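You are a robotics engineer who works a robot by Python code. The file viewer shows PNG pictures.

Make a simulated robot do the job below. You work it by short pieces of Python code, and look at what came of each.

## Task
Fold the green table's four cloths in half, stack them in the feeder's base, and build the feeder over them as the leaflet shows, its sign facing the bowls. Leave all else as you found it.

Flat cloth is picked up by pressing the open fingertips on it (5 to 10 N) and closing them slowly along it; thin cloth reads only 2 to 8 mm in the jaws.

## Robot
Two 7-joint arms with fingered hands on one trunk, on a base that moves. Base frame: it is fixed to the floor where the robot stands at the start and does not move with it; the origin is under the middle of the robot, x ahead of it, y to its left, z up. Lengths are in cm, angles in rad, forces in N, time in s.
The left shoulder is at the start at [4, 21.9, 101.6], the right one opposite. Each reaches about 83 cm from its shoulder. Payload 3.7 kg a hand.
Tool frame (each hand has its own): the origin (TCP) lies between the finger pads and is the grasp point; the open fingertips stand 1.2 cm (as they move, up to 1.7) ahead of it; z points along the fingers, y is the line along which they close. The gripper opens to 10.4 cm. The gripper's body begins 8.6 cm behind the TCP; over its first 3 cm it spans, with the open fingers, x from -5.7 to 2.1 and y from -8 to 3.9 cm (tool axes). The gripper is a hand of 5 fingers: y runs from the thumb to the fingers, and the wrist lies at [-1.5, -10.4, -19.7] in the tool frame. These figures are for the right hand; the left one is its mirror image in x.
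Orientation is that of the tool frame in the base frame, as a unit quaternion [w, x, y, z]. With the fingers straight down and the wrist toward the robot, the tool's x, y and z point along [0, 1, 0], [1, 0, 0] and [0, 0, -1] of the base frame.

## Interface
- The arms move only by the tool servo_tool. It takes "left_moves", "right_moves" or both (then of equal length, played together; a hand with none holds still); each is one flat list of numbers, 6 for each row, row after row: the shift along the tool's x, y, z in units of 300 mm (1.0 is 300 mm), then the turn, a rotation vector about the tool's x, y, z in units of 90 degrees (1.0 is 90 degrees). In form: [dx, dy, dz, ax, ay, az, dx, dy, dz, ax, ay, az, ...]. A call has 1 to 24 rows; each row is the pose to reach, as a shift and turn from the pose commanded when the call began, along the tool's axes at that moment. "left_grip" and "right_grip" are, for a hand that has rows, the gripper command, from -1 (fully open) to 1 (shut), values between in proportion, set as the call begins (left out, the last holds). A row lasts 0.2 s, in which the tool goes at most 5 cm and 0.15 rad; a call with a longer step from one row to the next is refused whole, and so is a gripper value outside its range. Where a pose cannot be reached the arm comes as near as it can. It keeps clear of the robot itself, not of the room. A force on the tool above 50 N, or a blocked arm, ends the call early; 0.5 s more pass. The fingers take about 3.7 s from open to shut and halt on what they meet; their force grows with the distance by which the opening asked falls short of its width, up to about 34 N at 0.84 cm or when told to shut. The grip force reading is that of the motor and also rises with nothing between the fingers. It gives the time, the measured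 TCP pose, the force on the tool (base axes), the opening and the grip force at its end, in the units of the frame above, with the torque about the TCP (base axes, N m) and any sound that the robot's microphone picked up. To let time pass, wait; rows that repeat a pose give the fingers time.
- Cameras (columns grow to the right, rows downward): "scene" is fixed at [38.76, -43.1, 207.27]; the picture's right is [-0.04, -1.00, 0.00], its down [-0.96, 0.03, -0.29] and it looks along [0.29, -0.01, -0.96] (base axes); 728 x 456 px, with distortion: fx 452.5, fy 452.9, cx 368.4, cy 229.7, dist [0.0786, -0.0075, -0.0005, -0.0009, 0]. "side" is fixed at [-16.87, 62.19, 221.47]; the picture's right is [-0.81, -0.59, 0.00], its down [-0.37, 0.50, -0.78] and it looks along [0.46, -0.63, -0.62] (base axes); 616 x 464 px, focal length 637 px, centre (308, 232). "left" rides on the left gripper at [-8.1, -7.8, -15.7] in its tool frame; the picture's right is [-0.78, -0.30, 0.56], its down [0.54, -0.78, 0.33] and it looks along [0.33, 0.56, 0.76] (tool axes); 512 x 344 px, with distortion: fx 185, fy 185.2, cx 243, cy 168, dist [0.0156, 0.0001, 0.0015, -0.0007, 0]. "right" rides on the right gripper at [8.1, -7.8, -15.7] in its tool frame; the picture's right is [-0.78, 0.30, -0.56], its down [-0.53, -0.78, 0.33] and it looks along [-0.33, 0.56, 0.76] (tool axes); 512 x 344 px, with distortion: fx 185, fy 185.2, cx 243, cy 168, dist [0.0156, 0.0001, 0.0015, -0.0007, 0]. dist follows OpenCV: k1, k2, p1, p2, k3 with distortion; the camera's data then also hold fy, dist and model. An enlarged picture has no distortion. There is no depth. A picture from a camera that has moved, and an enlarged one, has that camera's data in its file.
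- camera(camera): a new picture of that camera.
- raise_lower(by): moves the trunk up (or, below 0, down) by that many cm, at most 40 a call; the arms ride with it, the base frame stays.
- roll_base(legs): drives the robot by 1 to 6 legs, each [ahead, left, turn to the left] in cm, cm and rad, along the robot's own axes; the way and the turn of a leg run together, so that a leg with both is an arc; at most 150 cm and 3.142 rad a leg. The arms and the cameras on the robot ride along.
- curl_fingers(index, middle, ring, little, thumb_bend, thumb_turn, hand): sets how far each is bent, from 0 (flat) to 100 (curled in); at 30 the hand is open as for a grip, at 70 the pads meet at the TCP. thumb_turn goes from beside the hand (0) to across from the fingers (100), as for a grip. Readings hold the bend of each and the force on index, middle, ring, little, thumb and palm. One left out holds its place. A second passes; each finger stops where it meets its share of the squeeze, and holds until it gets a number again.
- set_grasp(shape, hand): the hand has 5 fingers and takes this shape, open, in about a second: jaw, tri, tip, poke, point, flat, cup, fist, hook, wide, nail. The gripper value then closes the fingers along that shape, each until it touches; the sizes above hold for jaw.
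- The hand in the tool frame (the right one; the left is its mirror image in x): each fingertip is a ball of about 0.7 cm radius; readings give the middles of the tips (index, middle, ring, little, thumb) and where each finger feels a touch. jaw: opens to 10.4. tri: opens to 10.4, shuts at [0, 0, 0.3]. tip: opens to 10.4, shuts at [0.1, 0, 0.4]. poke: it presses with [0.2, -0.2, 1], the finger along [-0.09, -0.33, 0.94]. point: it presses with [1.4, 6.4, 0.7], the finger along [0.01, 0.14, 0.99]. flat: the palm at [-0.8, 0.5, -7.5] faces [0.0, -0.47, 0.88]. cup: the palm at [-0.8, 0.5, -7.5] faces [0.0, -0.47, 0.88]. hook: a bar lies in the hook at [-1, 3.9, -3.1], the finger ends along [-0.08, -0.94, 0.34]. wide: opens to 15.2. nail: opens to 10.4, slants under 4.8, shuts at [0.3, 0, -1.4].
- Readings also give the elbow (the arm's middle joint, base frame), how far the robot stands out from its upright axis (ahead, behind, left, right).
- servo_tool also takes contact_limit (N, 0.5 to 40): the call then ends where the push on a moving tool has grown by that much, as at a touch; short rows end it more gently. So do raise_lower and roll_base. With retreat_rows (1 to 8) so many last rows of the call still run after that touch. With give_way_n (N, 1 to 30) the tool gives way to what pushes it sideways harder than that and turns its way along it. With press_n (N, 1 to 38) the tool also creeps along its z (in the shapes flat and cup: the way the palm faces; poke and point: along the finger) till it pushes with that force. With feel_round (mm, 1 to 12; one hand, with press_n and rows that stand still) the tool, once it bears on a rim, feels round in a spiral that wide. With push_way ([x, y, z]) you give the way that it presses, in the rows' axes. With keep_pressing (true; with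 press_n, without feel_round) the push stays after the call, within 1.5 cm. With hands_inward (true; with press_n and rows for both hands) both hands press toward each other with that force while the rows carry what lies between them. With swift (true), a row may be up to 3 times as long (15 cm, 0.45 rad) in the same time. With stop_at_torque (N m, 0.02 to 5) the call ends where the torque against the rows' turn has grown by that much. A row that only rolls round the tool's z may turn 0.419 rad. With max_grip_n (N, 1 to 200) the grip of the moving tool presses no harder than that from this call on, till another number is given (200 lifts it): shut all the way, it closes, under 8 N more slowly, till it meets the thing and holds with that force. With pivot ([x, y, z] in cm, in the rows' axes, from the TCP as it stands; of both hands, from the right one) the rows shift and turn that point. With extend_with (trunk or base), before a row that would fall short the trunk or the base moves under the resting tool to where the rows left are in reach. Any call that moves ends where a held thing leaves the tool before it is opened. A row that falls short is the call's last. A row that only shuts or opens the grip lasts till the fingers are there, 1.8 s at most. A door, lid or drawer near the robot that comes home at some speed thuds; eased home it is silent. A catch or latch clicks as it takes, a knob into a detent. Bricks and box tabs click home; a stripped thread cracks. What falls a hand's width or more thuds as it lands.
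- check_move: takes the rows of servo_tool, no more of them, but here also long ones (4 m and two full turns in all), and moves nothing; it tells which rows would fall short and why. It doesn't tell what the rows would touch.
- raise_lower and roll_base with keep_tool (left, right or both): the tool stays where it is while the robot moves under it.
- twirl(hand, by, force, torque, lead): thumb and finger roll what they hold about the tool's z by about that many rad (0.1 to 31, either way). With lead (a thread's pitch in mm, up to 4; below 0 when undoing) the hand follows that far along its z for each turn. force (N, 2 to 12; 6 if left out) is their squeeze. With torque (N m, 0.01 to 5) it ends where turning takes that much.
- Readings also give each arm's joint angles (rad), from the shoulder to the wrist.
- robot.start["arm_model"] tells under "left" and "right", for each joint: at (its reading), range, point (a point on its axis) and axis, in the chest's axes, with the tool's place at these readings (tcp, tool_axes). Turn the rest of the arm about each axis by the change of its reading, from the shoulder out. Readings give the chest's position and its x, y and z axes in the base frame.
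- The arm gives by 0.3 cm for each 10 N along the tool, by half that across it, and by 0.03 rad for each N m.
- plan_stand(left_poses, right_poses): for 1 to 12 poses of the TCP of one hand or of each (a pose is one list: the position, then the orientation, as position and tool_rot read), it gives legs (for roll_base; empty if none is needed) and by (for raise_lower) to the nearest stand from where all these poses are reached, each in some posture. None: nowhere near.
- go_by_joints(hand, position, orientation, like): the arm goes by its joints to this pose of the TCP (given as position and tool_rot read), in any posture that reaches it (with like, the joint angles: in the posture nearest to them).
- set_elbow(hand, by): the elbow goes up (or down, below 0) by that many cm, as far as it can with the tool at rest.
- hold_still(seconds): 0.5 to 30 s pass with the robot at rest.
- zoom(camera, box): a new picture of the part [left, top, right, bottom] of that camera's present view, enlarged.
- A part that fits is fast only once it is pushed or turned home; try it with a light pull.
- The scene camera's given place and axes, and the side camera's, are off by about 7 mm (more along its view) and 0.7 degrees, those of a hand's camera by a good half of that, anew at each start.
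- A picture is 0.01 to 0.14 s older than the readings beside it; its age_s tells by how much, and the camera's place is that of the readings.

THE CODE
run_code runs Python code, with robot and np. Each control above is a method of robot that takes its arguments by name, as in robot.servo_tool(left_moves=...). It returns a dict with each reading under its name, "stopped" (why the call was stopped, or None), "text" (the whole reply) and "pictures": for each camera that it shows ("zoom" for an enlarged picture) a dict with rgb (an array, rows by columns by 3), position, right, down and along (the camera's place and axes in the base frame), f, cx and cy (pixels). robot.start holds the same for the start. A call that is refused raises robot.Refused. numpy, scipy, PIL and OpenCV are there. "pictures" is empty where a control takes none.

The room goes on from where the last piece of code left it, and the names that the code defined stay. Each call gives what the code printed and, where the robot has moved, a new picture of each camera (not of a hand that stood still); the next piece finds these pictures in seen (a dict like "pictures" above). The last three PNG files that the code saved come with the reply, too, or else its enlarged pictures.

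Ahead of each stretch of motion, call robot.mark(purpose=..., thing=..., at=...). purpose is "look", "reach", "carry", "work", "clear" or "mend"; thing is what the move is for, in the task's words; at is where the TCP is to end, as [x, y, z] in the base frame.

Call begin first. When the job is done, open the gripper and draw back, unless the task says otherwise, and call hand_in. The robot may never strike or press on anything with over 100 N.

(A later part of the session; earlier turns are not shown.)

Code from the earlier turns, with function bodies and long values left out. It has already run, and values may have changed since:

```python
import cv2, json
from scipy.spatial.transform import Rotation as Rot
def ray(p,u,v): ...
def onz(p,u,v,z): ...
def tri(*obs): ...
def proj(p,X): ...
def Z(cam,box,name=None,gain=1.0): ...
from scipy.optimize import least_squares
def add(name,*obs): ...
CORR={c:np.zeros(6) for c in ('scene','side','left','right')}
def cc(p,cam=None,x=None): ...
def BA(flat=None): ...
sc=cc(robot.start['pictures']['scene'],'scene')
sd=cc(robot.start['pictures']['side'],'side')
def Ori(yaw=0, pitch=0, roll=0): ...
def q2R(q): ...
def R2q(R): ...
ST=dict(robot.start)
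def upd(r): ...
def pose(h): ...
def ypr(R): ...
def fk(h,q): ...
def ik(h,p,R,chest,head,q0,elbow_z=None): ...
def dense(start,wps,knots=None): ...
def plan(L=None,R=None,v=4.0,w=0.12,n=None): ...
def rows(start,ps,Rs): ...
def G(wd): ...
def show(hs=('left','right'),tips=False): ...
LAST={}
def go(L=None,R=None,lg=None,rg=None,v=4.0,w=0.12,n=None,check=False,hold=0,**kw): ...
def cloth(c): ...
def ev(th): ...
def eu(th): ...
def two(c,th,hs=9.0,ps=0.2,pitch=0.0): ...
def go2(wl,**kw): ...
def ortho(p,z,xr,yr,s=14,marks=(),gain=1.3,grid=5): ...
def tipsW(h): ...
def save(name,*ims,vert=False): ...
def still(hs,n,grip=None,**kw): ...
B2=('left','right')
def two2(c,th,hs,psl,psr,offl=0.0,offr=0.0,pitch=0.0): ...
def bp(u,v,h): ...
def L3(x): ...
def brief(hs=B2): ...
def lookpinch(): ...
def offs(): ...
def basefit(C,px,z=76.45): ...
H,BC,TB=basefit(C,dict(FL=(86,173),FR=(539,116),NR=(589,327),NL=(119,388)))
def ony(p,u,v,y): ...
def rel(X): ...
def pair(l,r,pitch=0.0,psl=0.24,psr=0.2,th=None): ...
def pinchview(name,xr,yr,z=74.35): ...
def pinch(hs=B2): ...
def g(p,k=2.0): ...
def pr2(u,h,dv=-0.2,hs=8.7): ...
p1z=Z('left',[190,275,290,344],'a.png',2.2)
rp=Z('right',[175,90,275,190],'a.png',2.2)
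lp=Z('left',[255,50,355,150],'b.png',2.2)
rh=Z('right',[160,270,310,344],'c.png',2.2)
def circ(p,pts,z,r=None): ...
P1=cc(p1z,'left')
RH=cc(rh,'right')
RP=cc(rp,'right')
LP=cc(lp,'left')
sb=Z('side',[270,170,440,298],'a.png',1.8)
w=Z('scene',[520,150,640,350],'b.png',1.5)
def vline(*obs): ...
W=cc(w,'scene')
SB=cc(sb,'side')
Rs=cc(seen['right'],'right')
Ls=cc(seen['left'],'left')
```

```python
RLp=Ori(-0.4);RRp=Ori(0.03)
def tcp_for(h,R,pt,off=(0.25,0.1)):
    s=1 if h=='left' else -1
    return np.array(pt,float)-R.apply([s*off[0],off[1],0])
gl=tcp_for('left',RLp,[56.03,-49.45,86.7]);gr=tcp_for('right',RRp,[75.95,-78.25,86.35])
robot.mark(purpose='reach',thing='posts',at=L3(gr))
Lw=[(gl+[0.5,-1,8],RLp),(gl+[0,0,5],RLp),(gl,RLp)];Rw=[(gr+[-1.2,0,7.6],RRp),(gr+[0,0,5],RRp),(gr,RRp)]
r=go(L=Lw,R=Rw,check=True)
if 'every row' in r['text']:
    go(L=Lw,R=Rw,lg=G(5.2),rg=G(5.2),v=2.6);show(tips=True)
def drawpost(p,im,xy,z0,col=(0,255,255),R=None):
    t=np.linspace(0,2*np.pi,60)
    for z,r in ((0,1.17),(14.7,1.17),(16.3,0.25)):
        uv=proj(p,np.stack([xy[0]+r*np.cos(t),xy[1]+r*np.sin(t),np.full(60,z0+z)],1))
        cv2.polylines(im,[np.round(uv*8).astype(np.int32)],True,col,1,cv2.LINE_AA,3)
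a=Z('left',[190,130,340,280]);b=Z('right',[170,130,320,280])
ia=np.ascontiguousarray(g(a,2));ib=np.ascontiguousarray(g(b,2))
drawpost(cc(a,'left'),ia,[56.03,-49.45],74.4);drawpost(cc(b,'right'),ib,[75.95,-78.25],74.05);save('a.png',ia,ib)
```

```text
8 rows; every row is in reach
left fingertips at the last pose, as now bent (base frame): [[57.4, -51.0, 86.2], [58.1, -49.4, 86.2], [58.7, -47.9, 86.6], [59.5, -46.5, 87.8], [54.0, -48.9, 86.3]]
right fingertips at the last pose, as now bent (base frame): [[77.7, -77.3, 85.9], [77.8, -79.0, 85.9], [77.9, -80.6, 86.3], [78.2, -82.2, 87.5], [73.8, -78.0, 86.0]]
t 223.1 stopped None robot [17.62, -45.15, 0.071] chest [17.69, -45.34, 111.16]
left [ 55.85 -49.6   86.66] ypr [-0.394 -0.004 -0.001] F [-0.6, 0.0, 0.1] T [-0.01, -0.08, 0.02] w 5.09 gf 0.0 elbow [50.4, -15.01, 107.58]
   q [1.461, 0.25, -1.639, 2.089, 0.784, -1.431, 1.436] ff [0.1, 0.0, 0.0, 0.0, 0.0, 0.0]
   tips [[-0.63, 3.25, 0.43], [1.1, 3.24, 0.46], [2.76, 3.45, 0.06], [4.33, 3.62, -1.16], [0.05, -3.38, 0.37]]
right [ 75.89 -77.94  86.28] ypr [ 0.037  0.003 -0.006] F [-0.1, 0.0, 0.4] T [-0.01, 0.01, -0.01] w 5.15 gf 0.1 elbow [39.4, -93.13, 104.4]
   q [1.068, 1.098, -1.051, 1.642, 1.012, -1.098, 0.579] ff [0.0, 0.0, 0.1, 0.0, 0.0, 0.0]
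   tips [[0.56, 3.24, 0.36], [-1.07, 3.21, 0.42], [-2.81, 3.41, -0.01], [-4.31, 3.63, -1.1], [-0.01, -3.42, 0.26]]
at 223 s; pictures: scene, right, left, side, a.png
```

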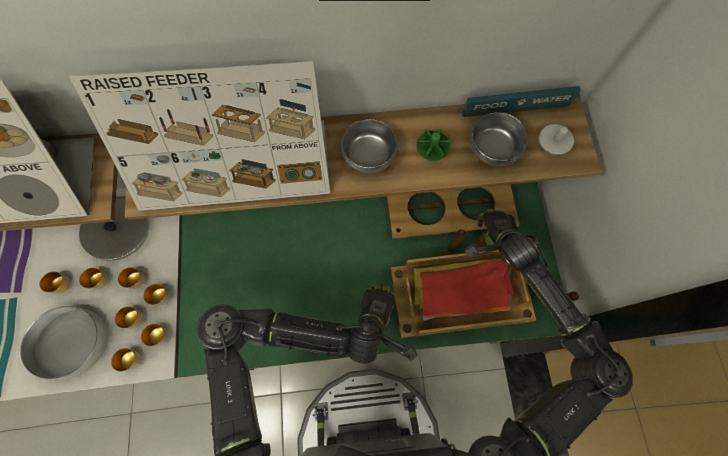

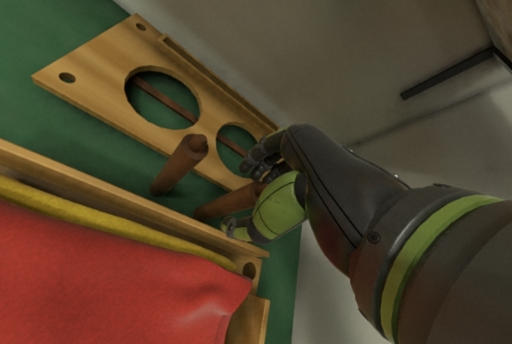

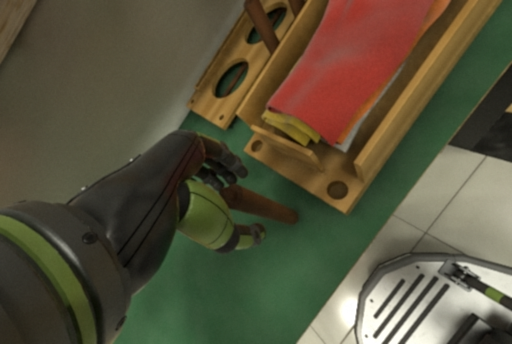

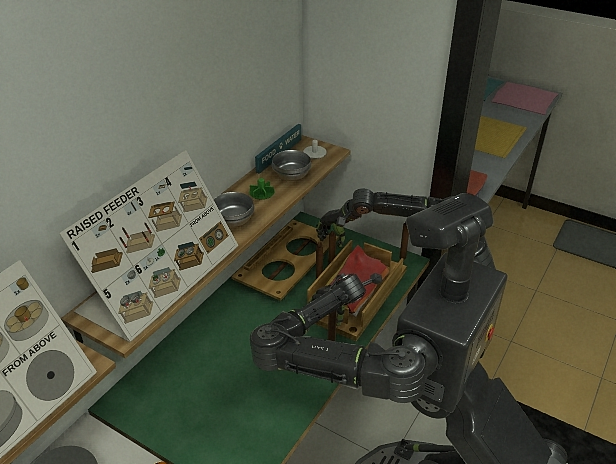

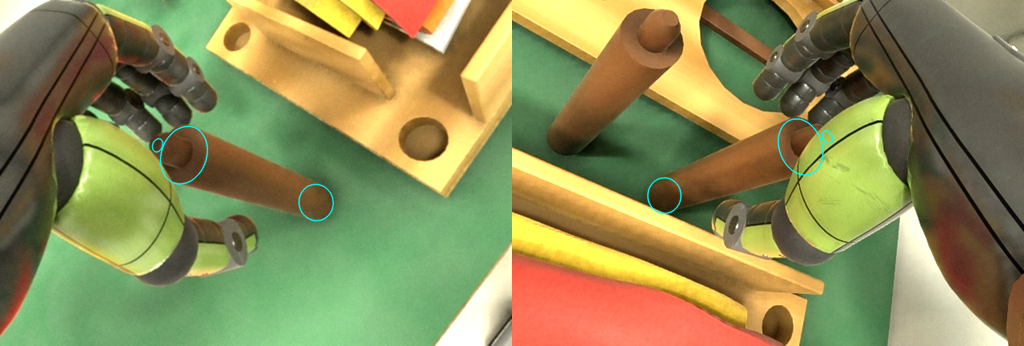

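```python
still(B2,5,grip=1,max_grip_n=22);show(tips=True)
a=Z('left',[190,130,340,280]);b=Z('right',[170,130,320,280])
ia=np.ascontiguousarray(g(a,2));ib=np.ascontiguousarray(g(b,2))
drawpost(cc(a,'left'),ia,[56.03,-49.45],74.4);drawpost(cc(b,'right'),ib,[75.95,-78.25],74.05);save('a.png',ia,ib)
POST={}
for h,b0 in (('left',[56.03,-49.45,74.4]),('right',[75.95,-78.25,74.05])):
    p,R=pose(h);POST[h]=R.inv().apply(np.array(b0)-p)
print(POST)
```

```text
t 227.0 stopped None robot [17.62, -45.15, 0.071] chest [17.69, -45.35, 111.16]
left [ 55.84 -49.64  86.75] ypr [-0.394 -0.007 -0.   ] F [-0.7, -0.3, 0.9] T [-0.01, -0.13, 0.04] w 0.98 gf 21.7 elbow [50.4, -14.99, 107.71]
   q [1.461, 0.25, -1.639, 2.089, 0.784, -1.431, 1.436] ff [16.2, 9.7, 0.1, 0.0, 20.5, 0.0]
   tips [[-0.5, 1.48, 0.43], [1.09, 1.08, 0.41], [2.72, 0.59, 0.07], [4.32, 0.84, -1.25], [0.01, -1.68, 0.39]]
right [ 75.88 -77.92  86.25] ypr [ 0.037  0.003 -0.006] F [-0.1, 0.1, 0.1] T [-0.02, 0.0, -0.02] w 0.03 gf 21.8 elbow [39.4, -93.13, 104.4]
   q [1.068, 1.098, -1.051, 1.642, 1.012, -1.098, 0.579] ff [0.0, 6.8, 6.0, 0.0, 0.1, 0.1]
   tips [[0.6, -0.15, 0.24], [-1.16, 1.2, 0.51], [-2.77, 0.16, 0.04], [-4.17, 0.21, -1.22], [0.35, -0.88, 0.2]]
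{'left': array([ 0.248,  0.013, 12.35 ]), 'right': array([-0.264,  0.094, 12.201])}
at 227 s; pictures: scene, right, left, side, a.png
```

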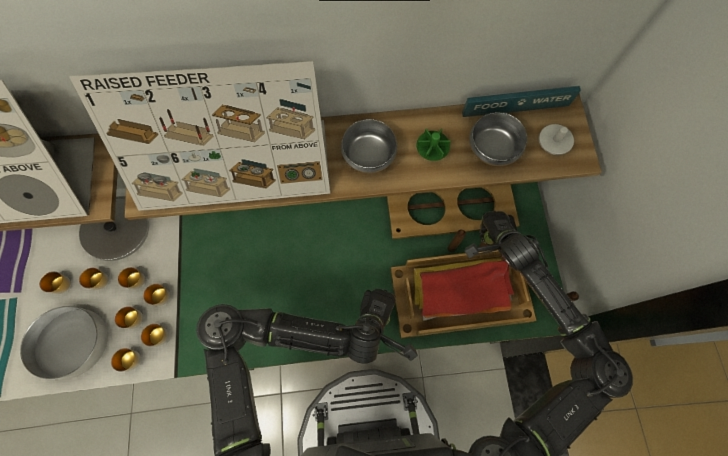

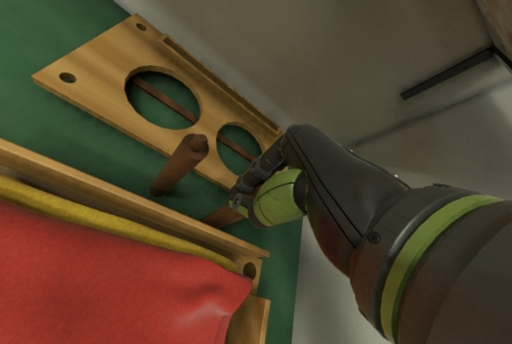

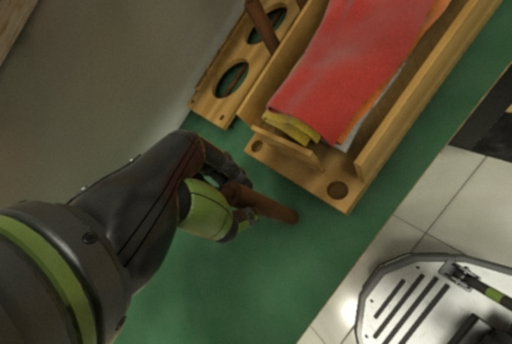

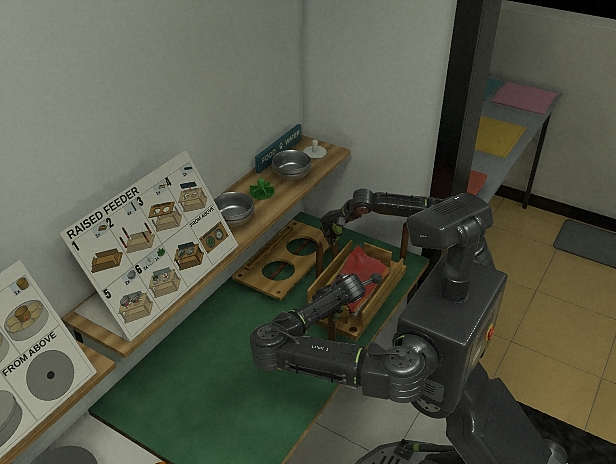

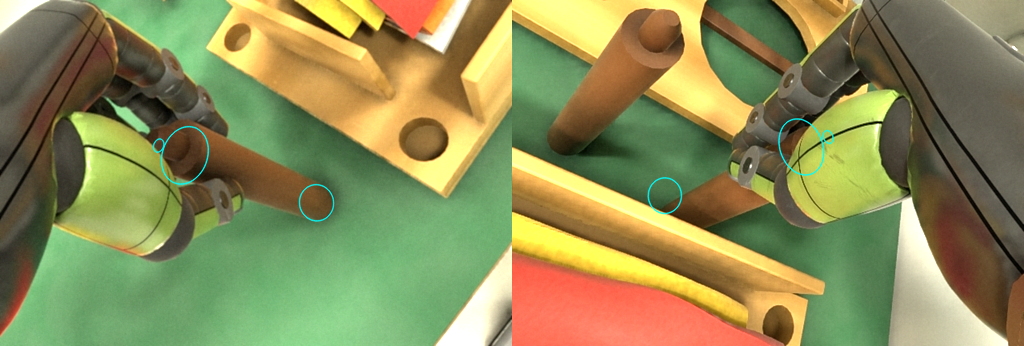

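```python
b=Z('right',[190,160,290,260],'a.png',2.4)
sa=Z('side',[305,215,365,285],'b.png',2.2)
c=Z('scene',[450,205,530,265],'c.png',2.0)
print(LAST['r']['text'])
```

```text
time_s: 227.0
left_position: [55.84, -49.64, 86.75]
left_tool_rot: [0.003, 0.832, 0.555, 0.002]
left_wrist_force: [-0.7, -0.3, 0.9]
left_mean force: [-0.66, -0.13, 0.49]
left_wrist_torque: [-0.01, -0.13, 0.04]
left_width: 0.98
left_grip_force: 21.7
left_shape: jaw
left_bend: [63.0, 67.0, 70.0, 71.0, 63.0, 100.0]
left_finger forces: [16.2, 9.7, 0.1, 0.0, 20.5, 0.0]
left_fingertips: [[-0.5, 1.48, 0.43], [1.09, 1.08, 0.41], [2.72, 0.59, 0.07], [4.32, 0.84, -1.25], [0.01, -1.68, 0.39]]
left_touch: [[-0.39, 1.22, 0.51], [0.7, 0.73, 0.32], -, -, [0.05, -1.18, 0.29]]
left_joint angles: [1.461, 0.25, -1.639, 2.089, 0.784, -1.431, 1.436]
left_elbow: [50.4, -14.99, 107.71]
right_position: [75.88, -77.92, 86.25]
right_tool_rot: [0.001, 0.694, 0.72, -0.003]
right_wrist_force: [-0.1, 0.1, 0.1]
right_mean force: [-0.17, 0.01, 0.33]
right_wrist_torque: [-0.02, 0.0, -0.02]
right_width: 0.03
right_grip_force: 21.8
right_shape: jaw
right_bend: [71.0, 66.0, 71.0, 72.0, 67.0, 100.0]
right_finger forces: [0.0, 6.8, 6.0, 0.0, 0.1, 0.1]
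right_fingertips: [[0.6, -0.15, 0.24], [-1.16, 1.2, 0.51], [-2.77, 0.16, 0.04], [-4.17, 0.21, -1.22], [0.35, -0.88, 0.2]]
right_touch: [-, [-1.21, 0.69, 0.38], [-2.32, -0.02, -0.03], -, -]
right_joint angles: [1.068, 1.098, -1.051, 1.642, 1.012, -1.098, 0.579]
right_elbow: [39.4, -93.13, 104.4]
left joints allow a turn about the tool's z of: [4.014, -1.745]
right joints allow a turn about the tool's z of: [2.618, -1.745]
trunk travel left (down, up): [-34.8, 12.3]
robot x, y, heading: [17.62, -45.15, 0.071]
stands out: [61.0, 37.0, 34.0, 57.0]
chest position: [17.69, -45.35, 111.16]
chest axes: [[0.9975, 0.0707, -0.0019], [-0.0707, 0.9975, 0.0018], [0.0021, -0.0017, 1.0]]
at 227 s; pictures: a.png, b.png, c.png
```

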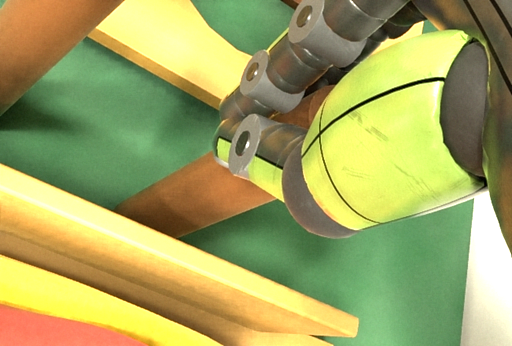

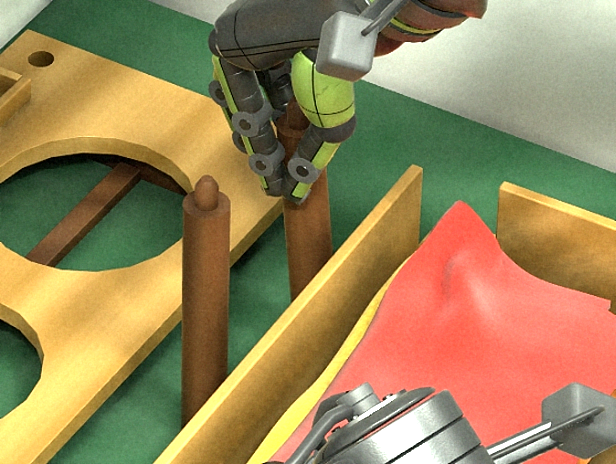

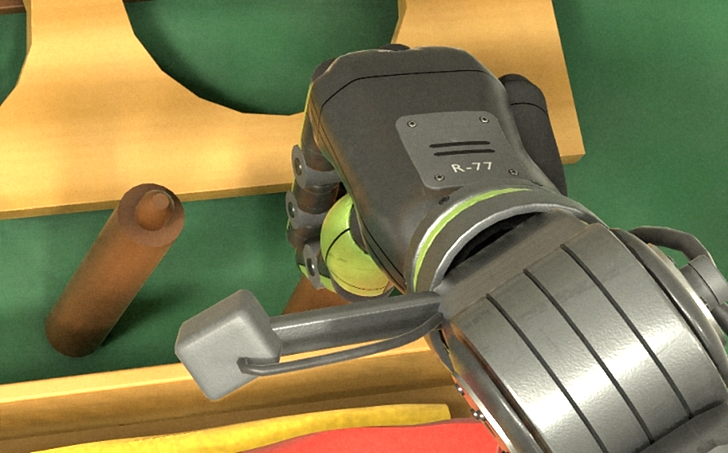

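```python
robot.mark(purpose='mend',thing='rear right post',at=[74.8,-78.3,86.2])
p,R=pose('right');foot=np.array([74.2,-79.6,74.05]);top=p+R.apply([-1.28,-0.46,0.2])
ax=(top-foot)/np.linalg.norm(top-foot);tg=np.array([0.015,0,1.]);tg/=np.linalg.norm(tg)
rv=np.cross(ax,tg);Q=Rot.from_rotvec(rv/np.linalg.norm(rv)*np.arcsin(np.linalg.norm(rv)));print(top,ax,Q.as_rotvec())
go(R=[(foot+Q.apply(p-foot)+[0,0,-0.1],Q*R)],v=0.3,w=0.025);show(('right',),True)
sa=Z('side',[305,215,365,285],'b.png',2.2);b=Z('right',[190,160,290,260],'a.png',2.4)
```

```text
[ 75.467 -79.217  86.059] [0.105 0.032 0.994] [ 0.032 -0.09  -0.   ]
t 228.6 stopped None robot [17.62, -45.15, 0.071] chest [17.66, -45.35, 111.16]
right [ 74.74 -78.36  86.32] ypr [ 0.037 -0.09   0.028] F [-0.1, 0.0, 0.2] T [0.0, 0.01, -0.02] w 0.02 gf 22.1 elbow [36.7, -94.71, 104.79]
   q [0.99, 1.192, -1.03, 1.745, 0.969, -0.965, 0.656] ff [0.0, 7.0, 6.1, 0.1, 0.0, 0.1]
   tips [[0.57, 0.05, 0.25], [-1.16, 1.2, 0.51], [-2.77, 0.16, 0.04], [-4.17, 0.21, -1.22], [0.35, -0.88, 0.2]]
at 229 s; pictures: scene, right, side, b.png, a.png
```

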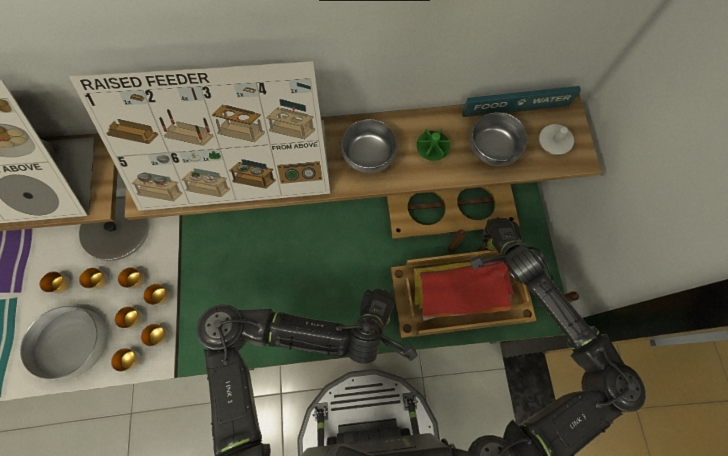

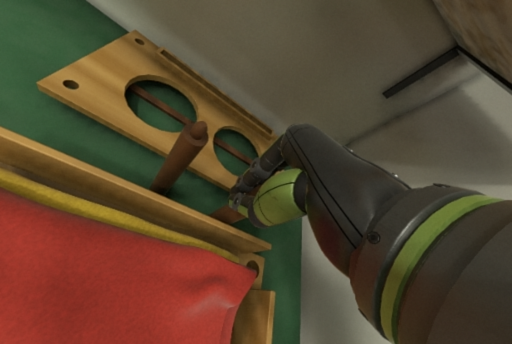

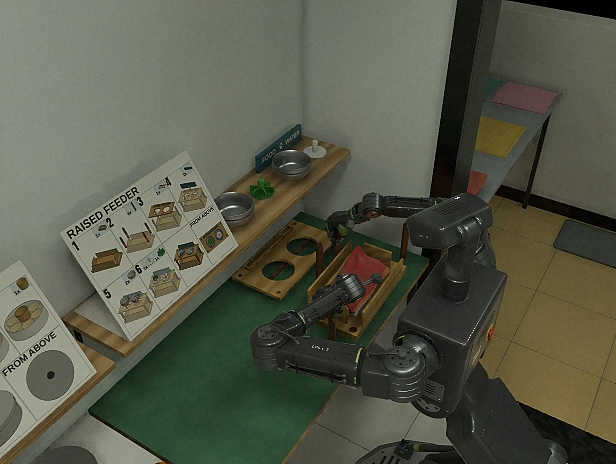

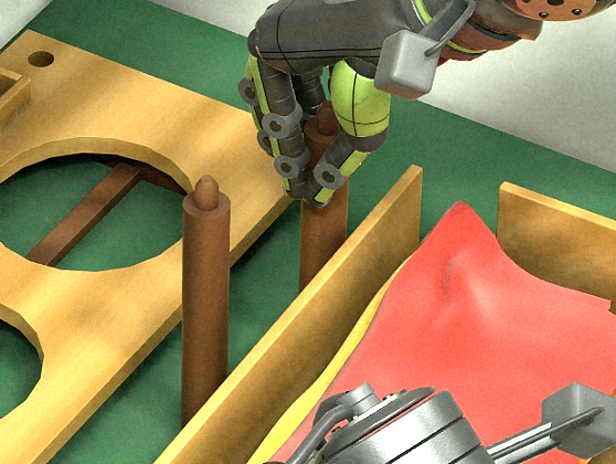

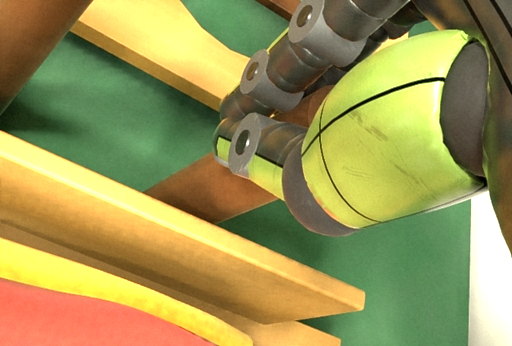

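```python
still(('right',),6,grip=G(5.2));show(('right',),True)
b=Z('right',[190,150,310,270],None);ib=np.ascontiguousarray(g(b,2.3))
drawpost(cc(b,'right'),ib,[74.25,-79.55],74.05)
uv=proj(cc(b,'right'),tipsW('right'))
for q in uv: cv2.circle(ib,(int(q[0]),int(q[1])),3,(255,0,255),-1)
save('a.png',cv2.resize(ib,None,fx=1.6,fy=1.6,interpolation=cv2.INTER_CUBIC))
sa=Z('side',[305,215,365,285],'b.png',2.2)
```

```text
t 230.8 stopped None robot [17.62, -45.15, 0.071] chest [17.66, -45.35, 111.16]
right [ 74.75 -78.36  86.34] ypr [ 0.037 -0.087  0.028] F [-0.2, -0.1, 0.2] T [0.01, 0.0, -0.01] w 5.18 gf 0.1 elbow [36.7, -94.71, 104.79]
   q [0.991, 1.192, -1.03, 1.745, 0.97, -0.967, 0.656] ff [0.1, 0.0, 0.1, 0.1, 0.0, 0.0]
   tips [[0.55, 3.3, 0.47], [-1.2, 3.27, 0.3], [-2.65, 3.5, -0.07], [-4.3, 3.48, -1.16], [-0.01, -3.38, 0.3]]
at 231 s; pictures: scene, right, side, a.png, b.png
```

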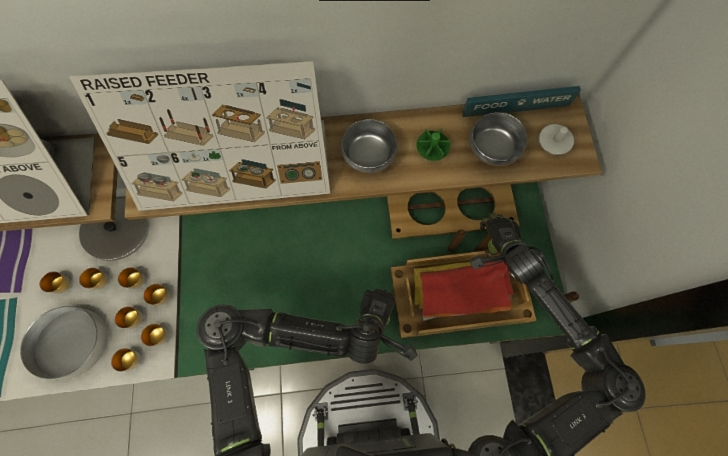

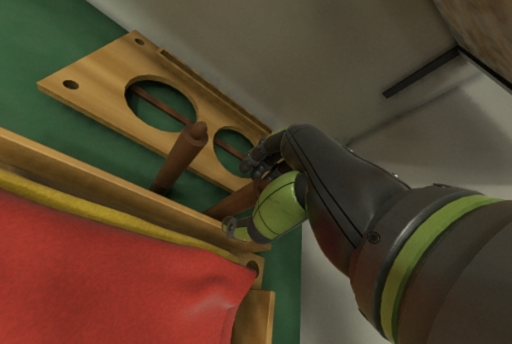

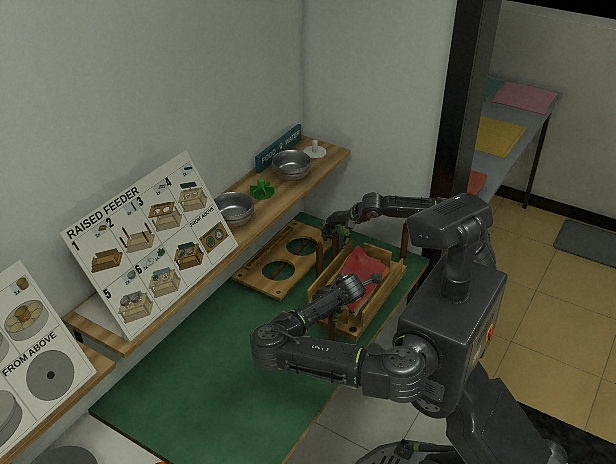

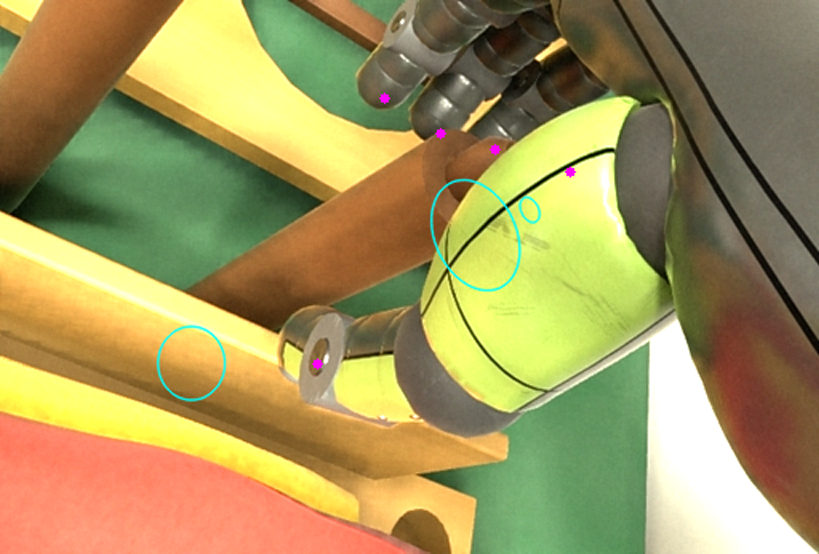

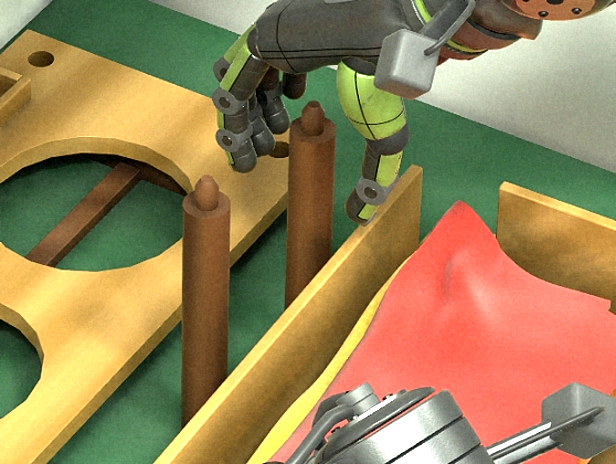

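```python
b=Z('right',[215,150,285,245],None)
im=cv2.resize(g(b,2.6),None,fx=2.2,fy=2.2,interpolation=cv2.INTER_CUBIC)
for x,col in ((CORR['right'],(255,0,255)),(np.zeros(6),(0,255,255))):
    q=cc(b,'right',x)
    for X in tipsW('right')[[0,1,2,4]]:
        uv=(proj(q,X)[0]+0.5)*2.2-0.5;rr=0.55*q['f']/np.linalg.norm(X-q['position'])*2.2
        cv2.circle(im,(int(uv[0]),int(uv[1])),int(rr),col,1,cv2.LINE_AA)
save('a.png',im);print(CORR['right'],b['f'])
```

```text
[-0.019  0.275 -0.446 -0.002  0.     0.005] 675.7
at 231 s; pictures: a.png
```

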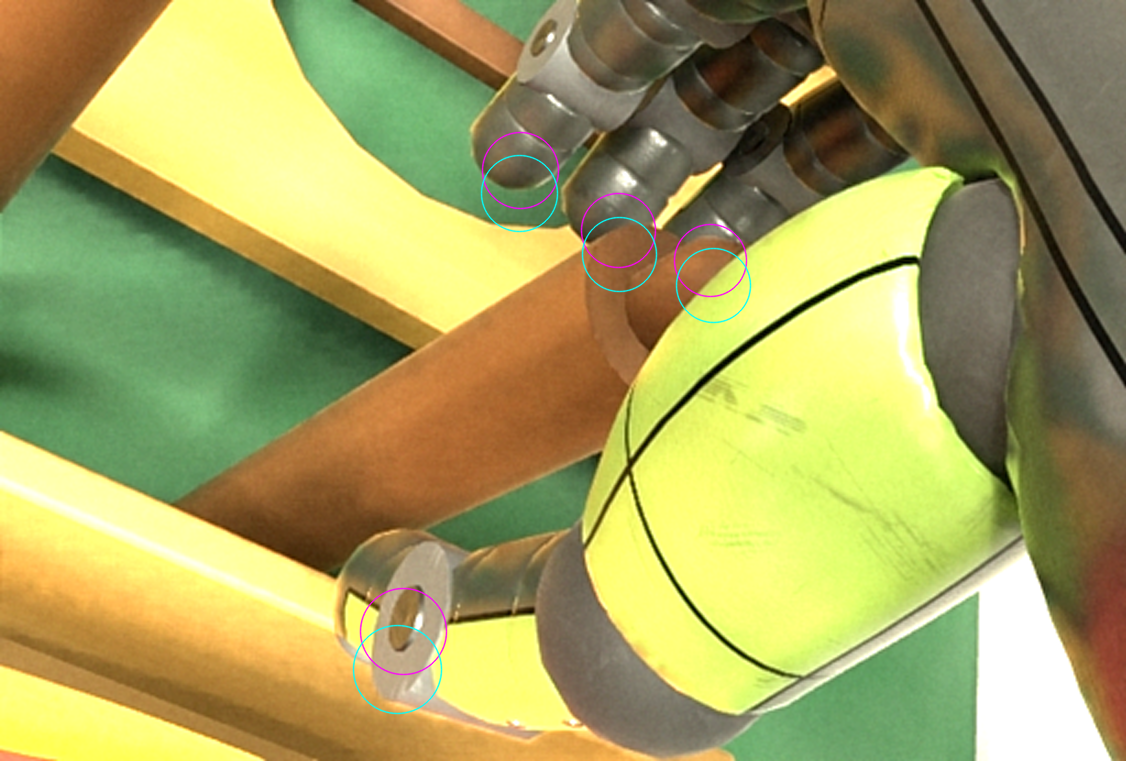

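```python
def fitcam(h,p,idx,uvs,x0):
    T=tipsW(h)[idx]
    def res(t):
        x=x0.copy();x[:3]=t
        return np.concatenate([((proj(cc(p,h,x),T)-uvs)/ (0.07*p['f']/20)).ravel(),(t-x0[:3])/0.6])
    s=least_squares(res,x0[:3]);x=x0.copy();x[:3]=s.x;print('res',s.fun.round(1));return x
def un(pts,k): return (np.array(pts,float)+0.5)/k-0.5
CF={'right':fitcam('right',b,[0,1,4],un([(518,142),(610,197),(397,592)],2.2),CORR['right']),'left':CORR['left'].copy()};print(CF)
def cf(p,h): return cc(p,h,CF[h])
B_=cf(b,'right')
for z in (88.4,88.75,89.1): print(z,circ(B_,un([(585,290),(600,246),(640,228),(600,345),(632,385)],2.2),z))
SA=cc(sa,'side');print('side',onz(SA,312,131,88.75),onz(SA,206,206,88.75))
def axisfit(p,edges,r=1.17,x0=(75,-79)):
    def res(w):
        o=[]
        for u,v in edges:
            oo,d=ray(p,u,v);n=np.array([-d[1],d[0]]);n/=np.linalg.norm(n);o.append(abs(n@(w-oo[:2]))-r)
        return o
    s=least_squares(res,x0);return s.x,s.fun
print(axisfit(B_,un([(176,505),(400,361),(590,247),(430,528),(598,453)],2.2)))
```

```text
res [-0.6 -0.4  0.5  0.6  0.1 -0.1  0.1  0.7 -0.2]
{'right': array([ 0.06 ,  0.722, -0.538, -0.002,  0.   ,  0.005]), 'left': array([-0.392, -0.095,  0.16 , -0.005,  0.001, -0.   ])}
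88.4 (array([ 75.095, -79.429,   1.154]), np.float64(0.008866841244618673))
88.75 (array([ 74.811, -79.216,   1.124]), np.float64(0.008631419778600602))
89.1 (array([ 74.528, -79.002,   1.093]), np.float64(0.008395998312922481))
side [ 75.176 -78.933  88.75 ] [ 76.075 -70.887  88.75 ]
(array([ 74.781, -79.249]), array([-0.055,  0.042,  0.01 ,  0.003, -0.005]))
at 231 s; pictures: none, as the robot has not moved
```

```python
gr=tcp_for('right',RRp,[74.9,-79.3,86.35],off=(-0.05,0.05))
go(R=[(gr,RRp)],v=0.6,w=0.05,rg=G(4.0))
still(('right',),5,grip=1,max_grip_n=7);show(('right',),True);print(ST.get('right_touch'))
```

```text
t 234.2 stopped None robot [17.62, -45.15, 0.071] chest [17.68, -45.35, 111.16]
right [ 74.88 -79.32  86.37] ypr [ 0.028 -0.006 -0.003] F [-0.2, 0.2, 0.1] T [-0.04, -0.01, -0.03] w 1.46 gf 5.0 elbow [38.0, -94.01, 104.82]
   q [1.04, 1.152, -1.037, 1.677, 1.025, -1.073, 0.581] ff [3.6, 1.3, 0.0, 0.0, 4.4, 0.1]
   tips [[0.61, 1.59, 0.44], [-1.06, 1.08, 0.4], [-2.64, 0.92, 0.06], [-4.21, 1.07, -1.24], [-0.02, -1.77, 0.33]]
[[0.63, 1.14, 0.34], [-0.58, 0.74, 0.28], None, None, [0.11, -1.14, 0.3]]
at 234 s; pictures: scene, right, side
```

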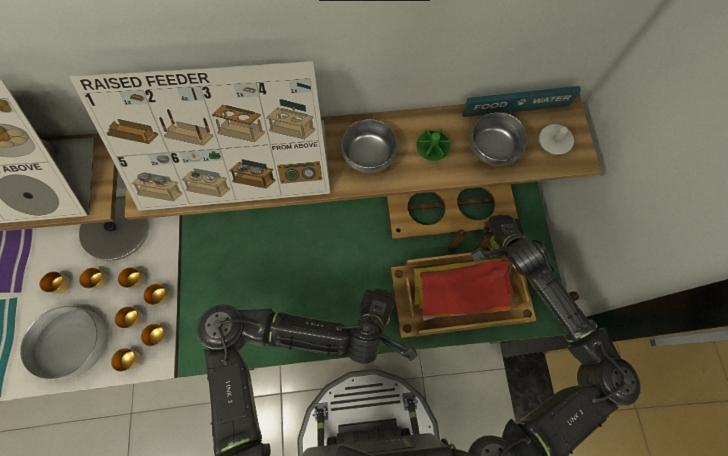

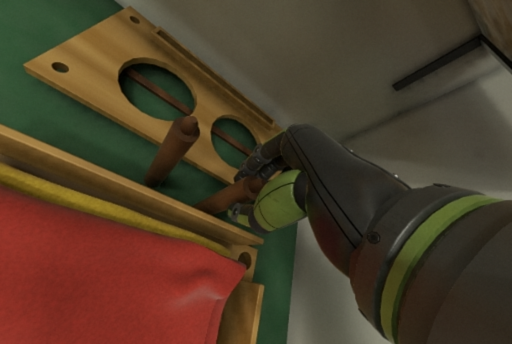

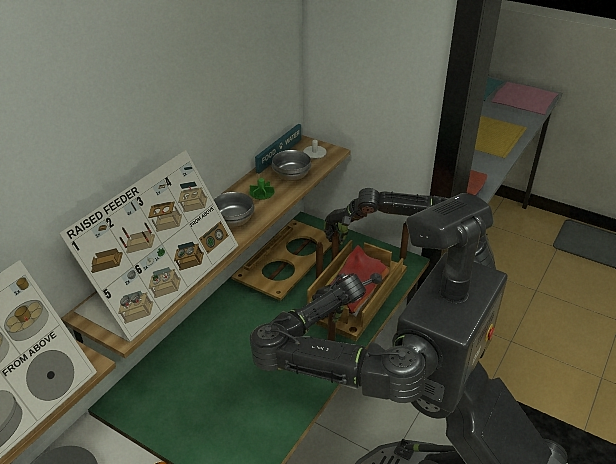

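```python
still(('right',),2,grip=1,max_grip_n=20);print(ST['right_finger forces'],ST.get('right_touch'))
p,R=pose('right');POST['right']=R.inv().apply(np.array([74.9,-79.3,74.05])-p)+[0.15,0,0]
hl=np.array([52.82,-56.5,76.8]);hr=np.array([71.2,-88.55,76.45])
robot.mark(purpose='carry',thing='posts',at=L3(hr+[0,0,10.5]))
pl,Rl=pose('left');pr,Rr=pose('right')
def at_foot(h,R,foot): return (np.array(foot,float)-R.apply(POST[h]),R)
Lw=[(pl+[0,0,2.5],Rl),at_foot('left',Rl,[55,-51.5,78.2]),at_foot('left',Rl,[53.3,-55,78.1]),at_foot('left',Rl,hl+[0,0,0.8])]
Rw=[(pr+[0.5,-0.3,2.5],Rr),at_foot('right',Rr,[75.9,-86,77.9]),at_foot('right',Rr,[74.6,-89.5,77.8]),at_foot('right',Rr,hr+[0,0,0.8])]
r=go(L=Lw,R=Rw,check=True)
if 'every row' in r['text']:
    go(L=Lw,R=Rw,v=1.8);show()
    print(ST.get('left_touch'),ST.get('right_touch'))
def footview(h,name=None,half=26,k=1.5):
    p,R=pose(h);foot=p+R.apply(POST[h]);pic=cf(robot.camera(camera=h)['pictures'][h],h)
    u,v=proj(pic,foot)[0];z=Z(h,[u-half*1.45,v-half,u+half*1.45,v+half])
    im=cv2.resize(g(z,2.3),None,fx=k,fy=k,interpolation=cv2.INTER_CUBIC)
    if name: save(name,im)
    return cf(z,h)
FL_=footview('left','a.png');FR_=footview('right','b.png')
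```

```text
[8.7, 3.5, 0.1, 0.0, 11.3, 0.0] [[0.52, 1.23, 0.38], [-0.77, 0.78, 0.3], None, None, [0.13, -1.13, 0.29]]
7 rows; every row is in reach
left fingertips at the last pose, as now bent (base frame): [[54.0, -57.5, 89.5], [54.0, -55.9, 89.6], [54.3, -54.4, 89.9], [55.1, -53.0, 91.1], [51.1, -56.1, 89.6]]
right fingertips at the last pose, as now bent (base frame): [[72.7, -88.1, 89.2], [72.2, -89.8, 89.3], [72.0, -91.4, 89.6], [72.2, -92.9, 90.8], [69.5, -88.8, 89.2]]
t 238.3 stopped None robot [17.62, -45.15, 0.071] chest [17.63, -45.44, 111.02]
left [ 52.69 -56.73  89.88] ypr [-0.394 -0.006  0.001] F [-0.7, 0.0, -0.5] T [-0.01, -0.09, 0.02] w 0.98 gf 15.2 elbow [51.61, -22.88, 109.4]
   q [1.52, -0.003, -1.581, 1.993, 0.867, -1.555, 1.532] ff [13.5, 5.4, 0.0, 0.0, 13.8, 0.0]
right [ 71.06 -88.68  89.53] ypr [ 0.028  0.003 -0.003] F [-0.1, 0.0, -0.4] T [0.0, 0.0, -0.01] w 1.41 gf 13.8 elbow [32.0, -97.1, 108.2]
   q [1.033, 1.389, -0.998, 1.655, 1.281, -1.005, 0.328] ff [10.3, 3.7, 0.1, 0.0, 11.1, 0.0]
[[-0.44, 1.13, 0.56], [0.7, 0.65, 0.36], None, None, [-0.2, -1.22, 0.28]] [[0.55, 1.21, 0.44], [-0.7, 0.61, 0.44], None, None, [0.06, -1.12, 0.3]]
at 238 s; pictures: scene, right, left, side, a.png, b.png
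```

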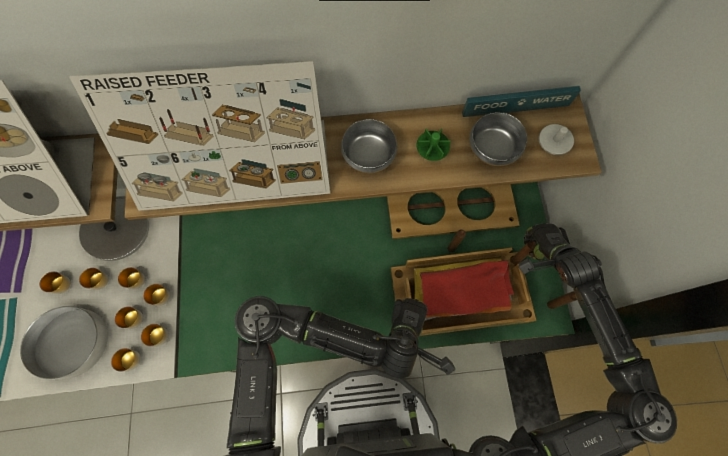

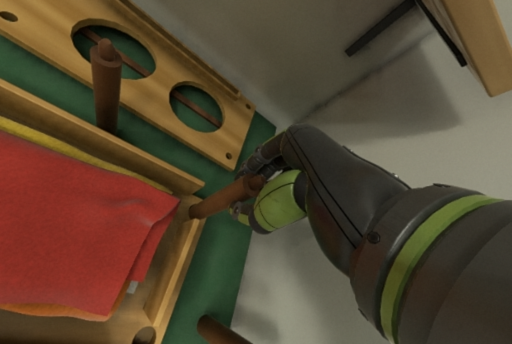

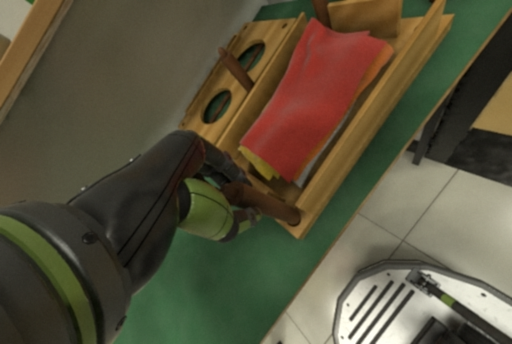

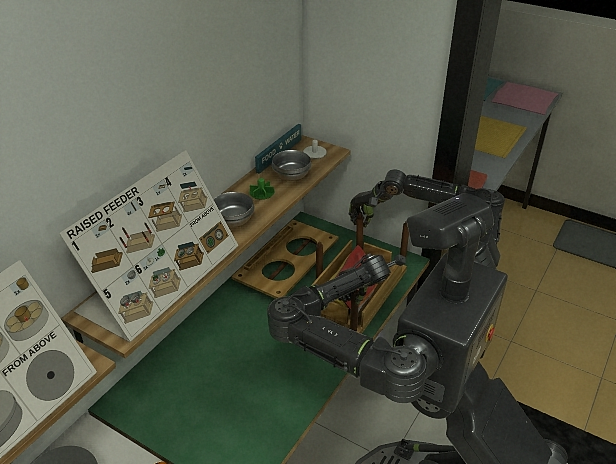

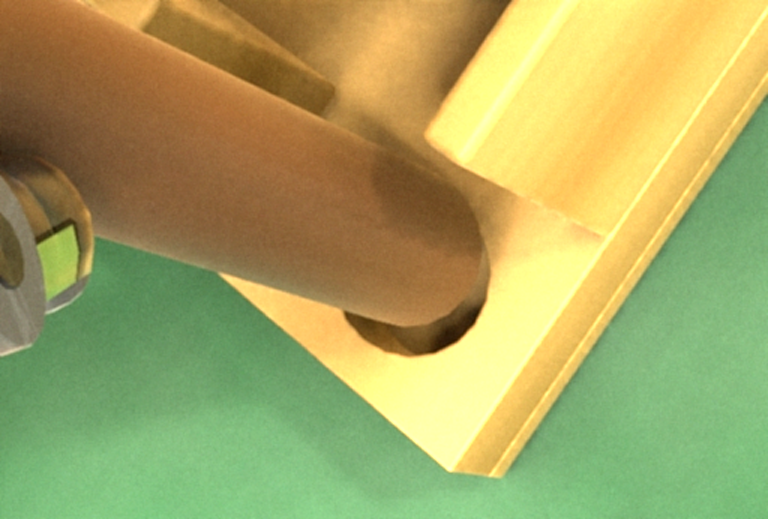

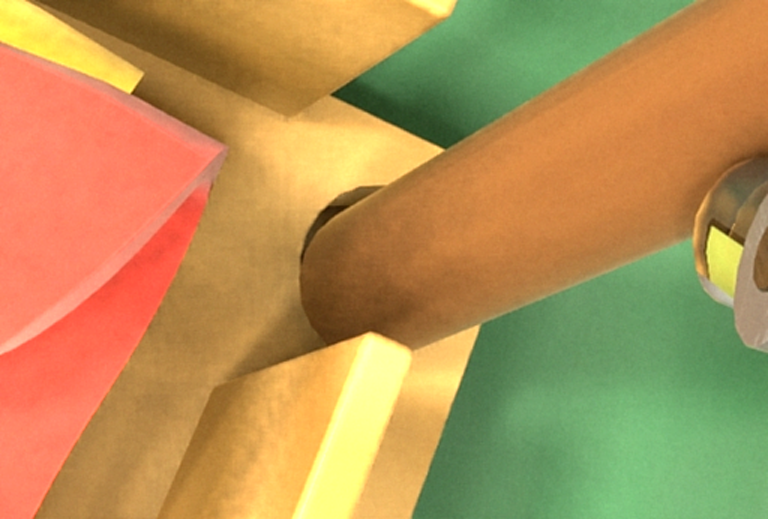

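```python
def align(h,Pz,footpts,holepts,zh,k=1.5):
    p,R=pose(h);zf=(p+R.apply(POST[h]))[2]
    f,e1=circ(Pz,un(footpts,k),zf,1.16);o,e2=circ(Pz,un(holepts,k),zh,1.235)
    print(h,'foot',f[:2],round(e1,2),'hole',o[:2],round(e2,2),'shift',o[:2]-f[:2],'expected foot',(p+R.apply(POST[h])))
    POST[h]=R.inv().apply(np.array([f[0],f[1],zf])-p)
    return np.array([o[0],o[1],zh])
hl=align('left',FL_,[(462,198),(484,250),(470,298),(440,320),(405,326)],[(344,314),(370,345),(414,356),(460,338),(484,305),(489,270)],76.8)
hr=align('right',FR_,[(335,215),(308,245),(301,285),(312,322),(328,343)],[(385,185),(345,191),(315,215),(302,250)],76.45)
print(POST)
```

```text
left foot [ 52.701 -56.9  ] 0.02 hole [ 52.694 -56.511] 0.03 shift [-0.007  0.389] expected foot [ 52.866 -56.519  77.53 ]
right foot [ 70.646 -88.529] 0.02 hole [ 71.148 -88.642] 0.01 shift [ 0.501 -0.113] expected foot [ 70.981 -88.522  77.23 ]
{'left': array([-0.167,  0.008, 12.35 ]), 'right': array([ 0.197, -0.374, 12.301])}
at 238 s; pictures: none, as the robot has not moved
```

```python
def upright(h,gc,frac=1.0):
    p,R=pose(h);a=R.apply(POST[h]-np.array(gc));a/=np.linalg.norm(a)
    return Rot.from_rotvec(frac*np.cross(a,[0,0,-1.]))*R
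Rl=upright('left',[-0.1,0,0.3],0.6);Rr=upright('right',[0.35,0.0,0.3],0.6)
robot.mark(purpose='work',thing='posts',at=L3(at_foot('right',Rr,hr-[0,0,1.8])[0]))
go(L=[at_foot('left',Rl,hl+[0,0,0.45])],R=[at_foot('right',Rr,hr+[0,0,0.45])],v=0.5,n=2)
r=go(L=[at_foot('left',Rl,hl-[0,0,2.4])],R=[at_foot('right',Rr,hr-[0,0,2.4])],v=0.35,contact_limit=4);show()
def foot(h): p,R=pose(h);return p+R.apply(POST[h])
print(foot('left')-hl,foot('right')-hr,r['text'][-300:])
```

```text
STOPPED stopped in row 4 (left hand): the force on the tool changed by as much as was asked; the commanded pose now lies on the row's line, as far along as the tool got
t 240.6 stopped stopped in row 4 (left hand): the force on the tool changed by as much as was asked; the commanded pose now lies on the row's line, as far along as the tool got robot [17.62, -45.15, 0.071] chest [17.67, -45.44, 111.11]
left [ 52.77 -56.43  89.18] ypr [-0.394 -0.006  0.001] F [-0.5, -0.2, -0.7] T [0.01, -0.08, 0.03] w 0.99 gf 19.7 elbow [51.6, -22.59, 109.41]
   q [1.517, 0.007, -1.606, 1.998, 0.853, -1.538, 1.543] ff [15.3, 3.7, 0.1, 0.0, 17.6, 0.0]
right [ 71.45 -88.9   88.72] ypr [ 0.028 -0.018  0.007] F [0.2, -0.2, -0.2] T [-0.01, -0.01, -0.03] w 1.3 gf 14.8 elbow [31.9, -97.1, 108.22]
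   q [1.007, 1.393, -1.004, 1.644, 1.281, -0.946, 0.326] ff [10.6, 2.6, 0.0, 0.0, 11.8, 0.0]
[ 0.087 -0.089  0.03 ] [ 0.148  0.018 -0.034] 0, 59.0]
chest position: [17.67, -45.44, 111.11]
chest axes: [[0.9975, 0.0707, -0.0017], [-0.0707, 0.9975, 0.0027], [0.0019, -0.0026, 1.0]]
stopped in row 4 (left hand): the force on the tool changed by as much as was asked; the commanded pose now lies on the row's line, as far along as the tool got
at 241 s; pictures: scene, right, left, side
```

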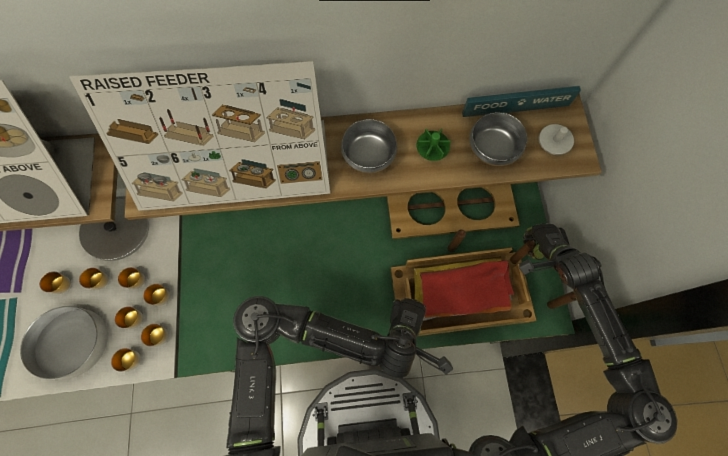

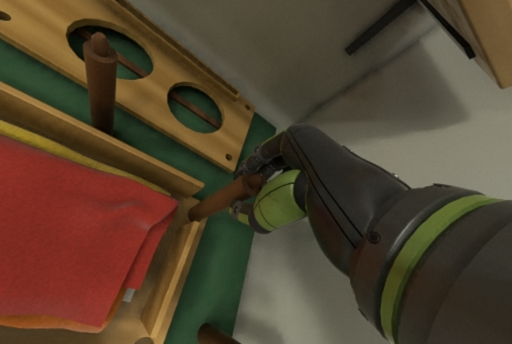

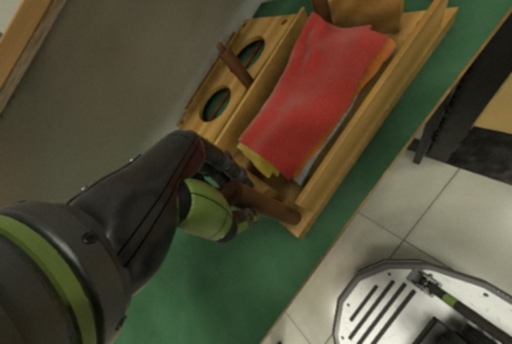

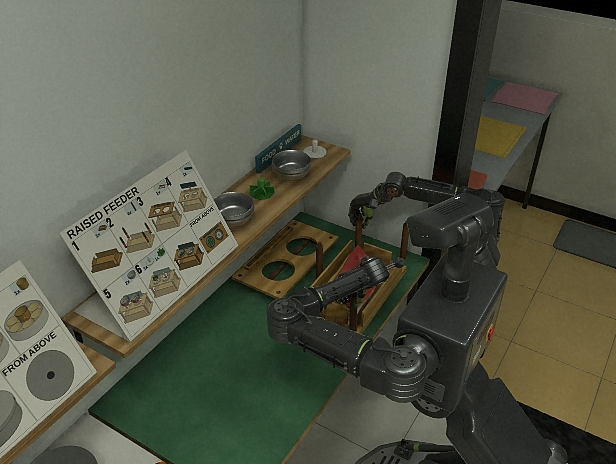

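```python
FL_=footview('left','a.png',half=18);FR_=footview('right','b.png',half=18)
sa=Z('side',[335,305,375,345],'c.png',2.2)
```

```text
at 241 s; pictures: a.png, b.png, c.png
```

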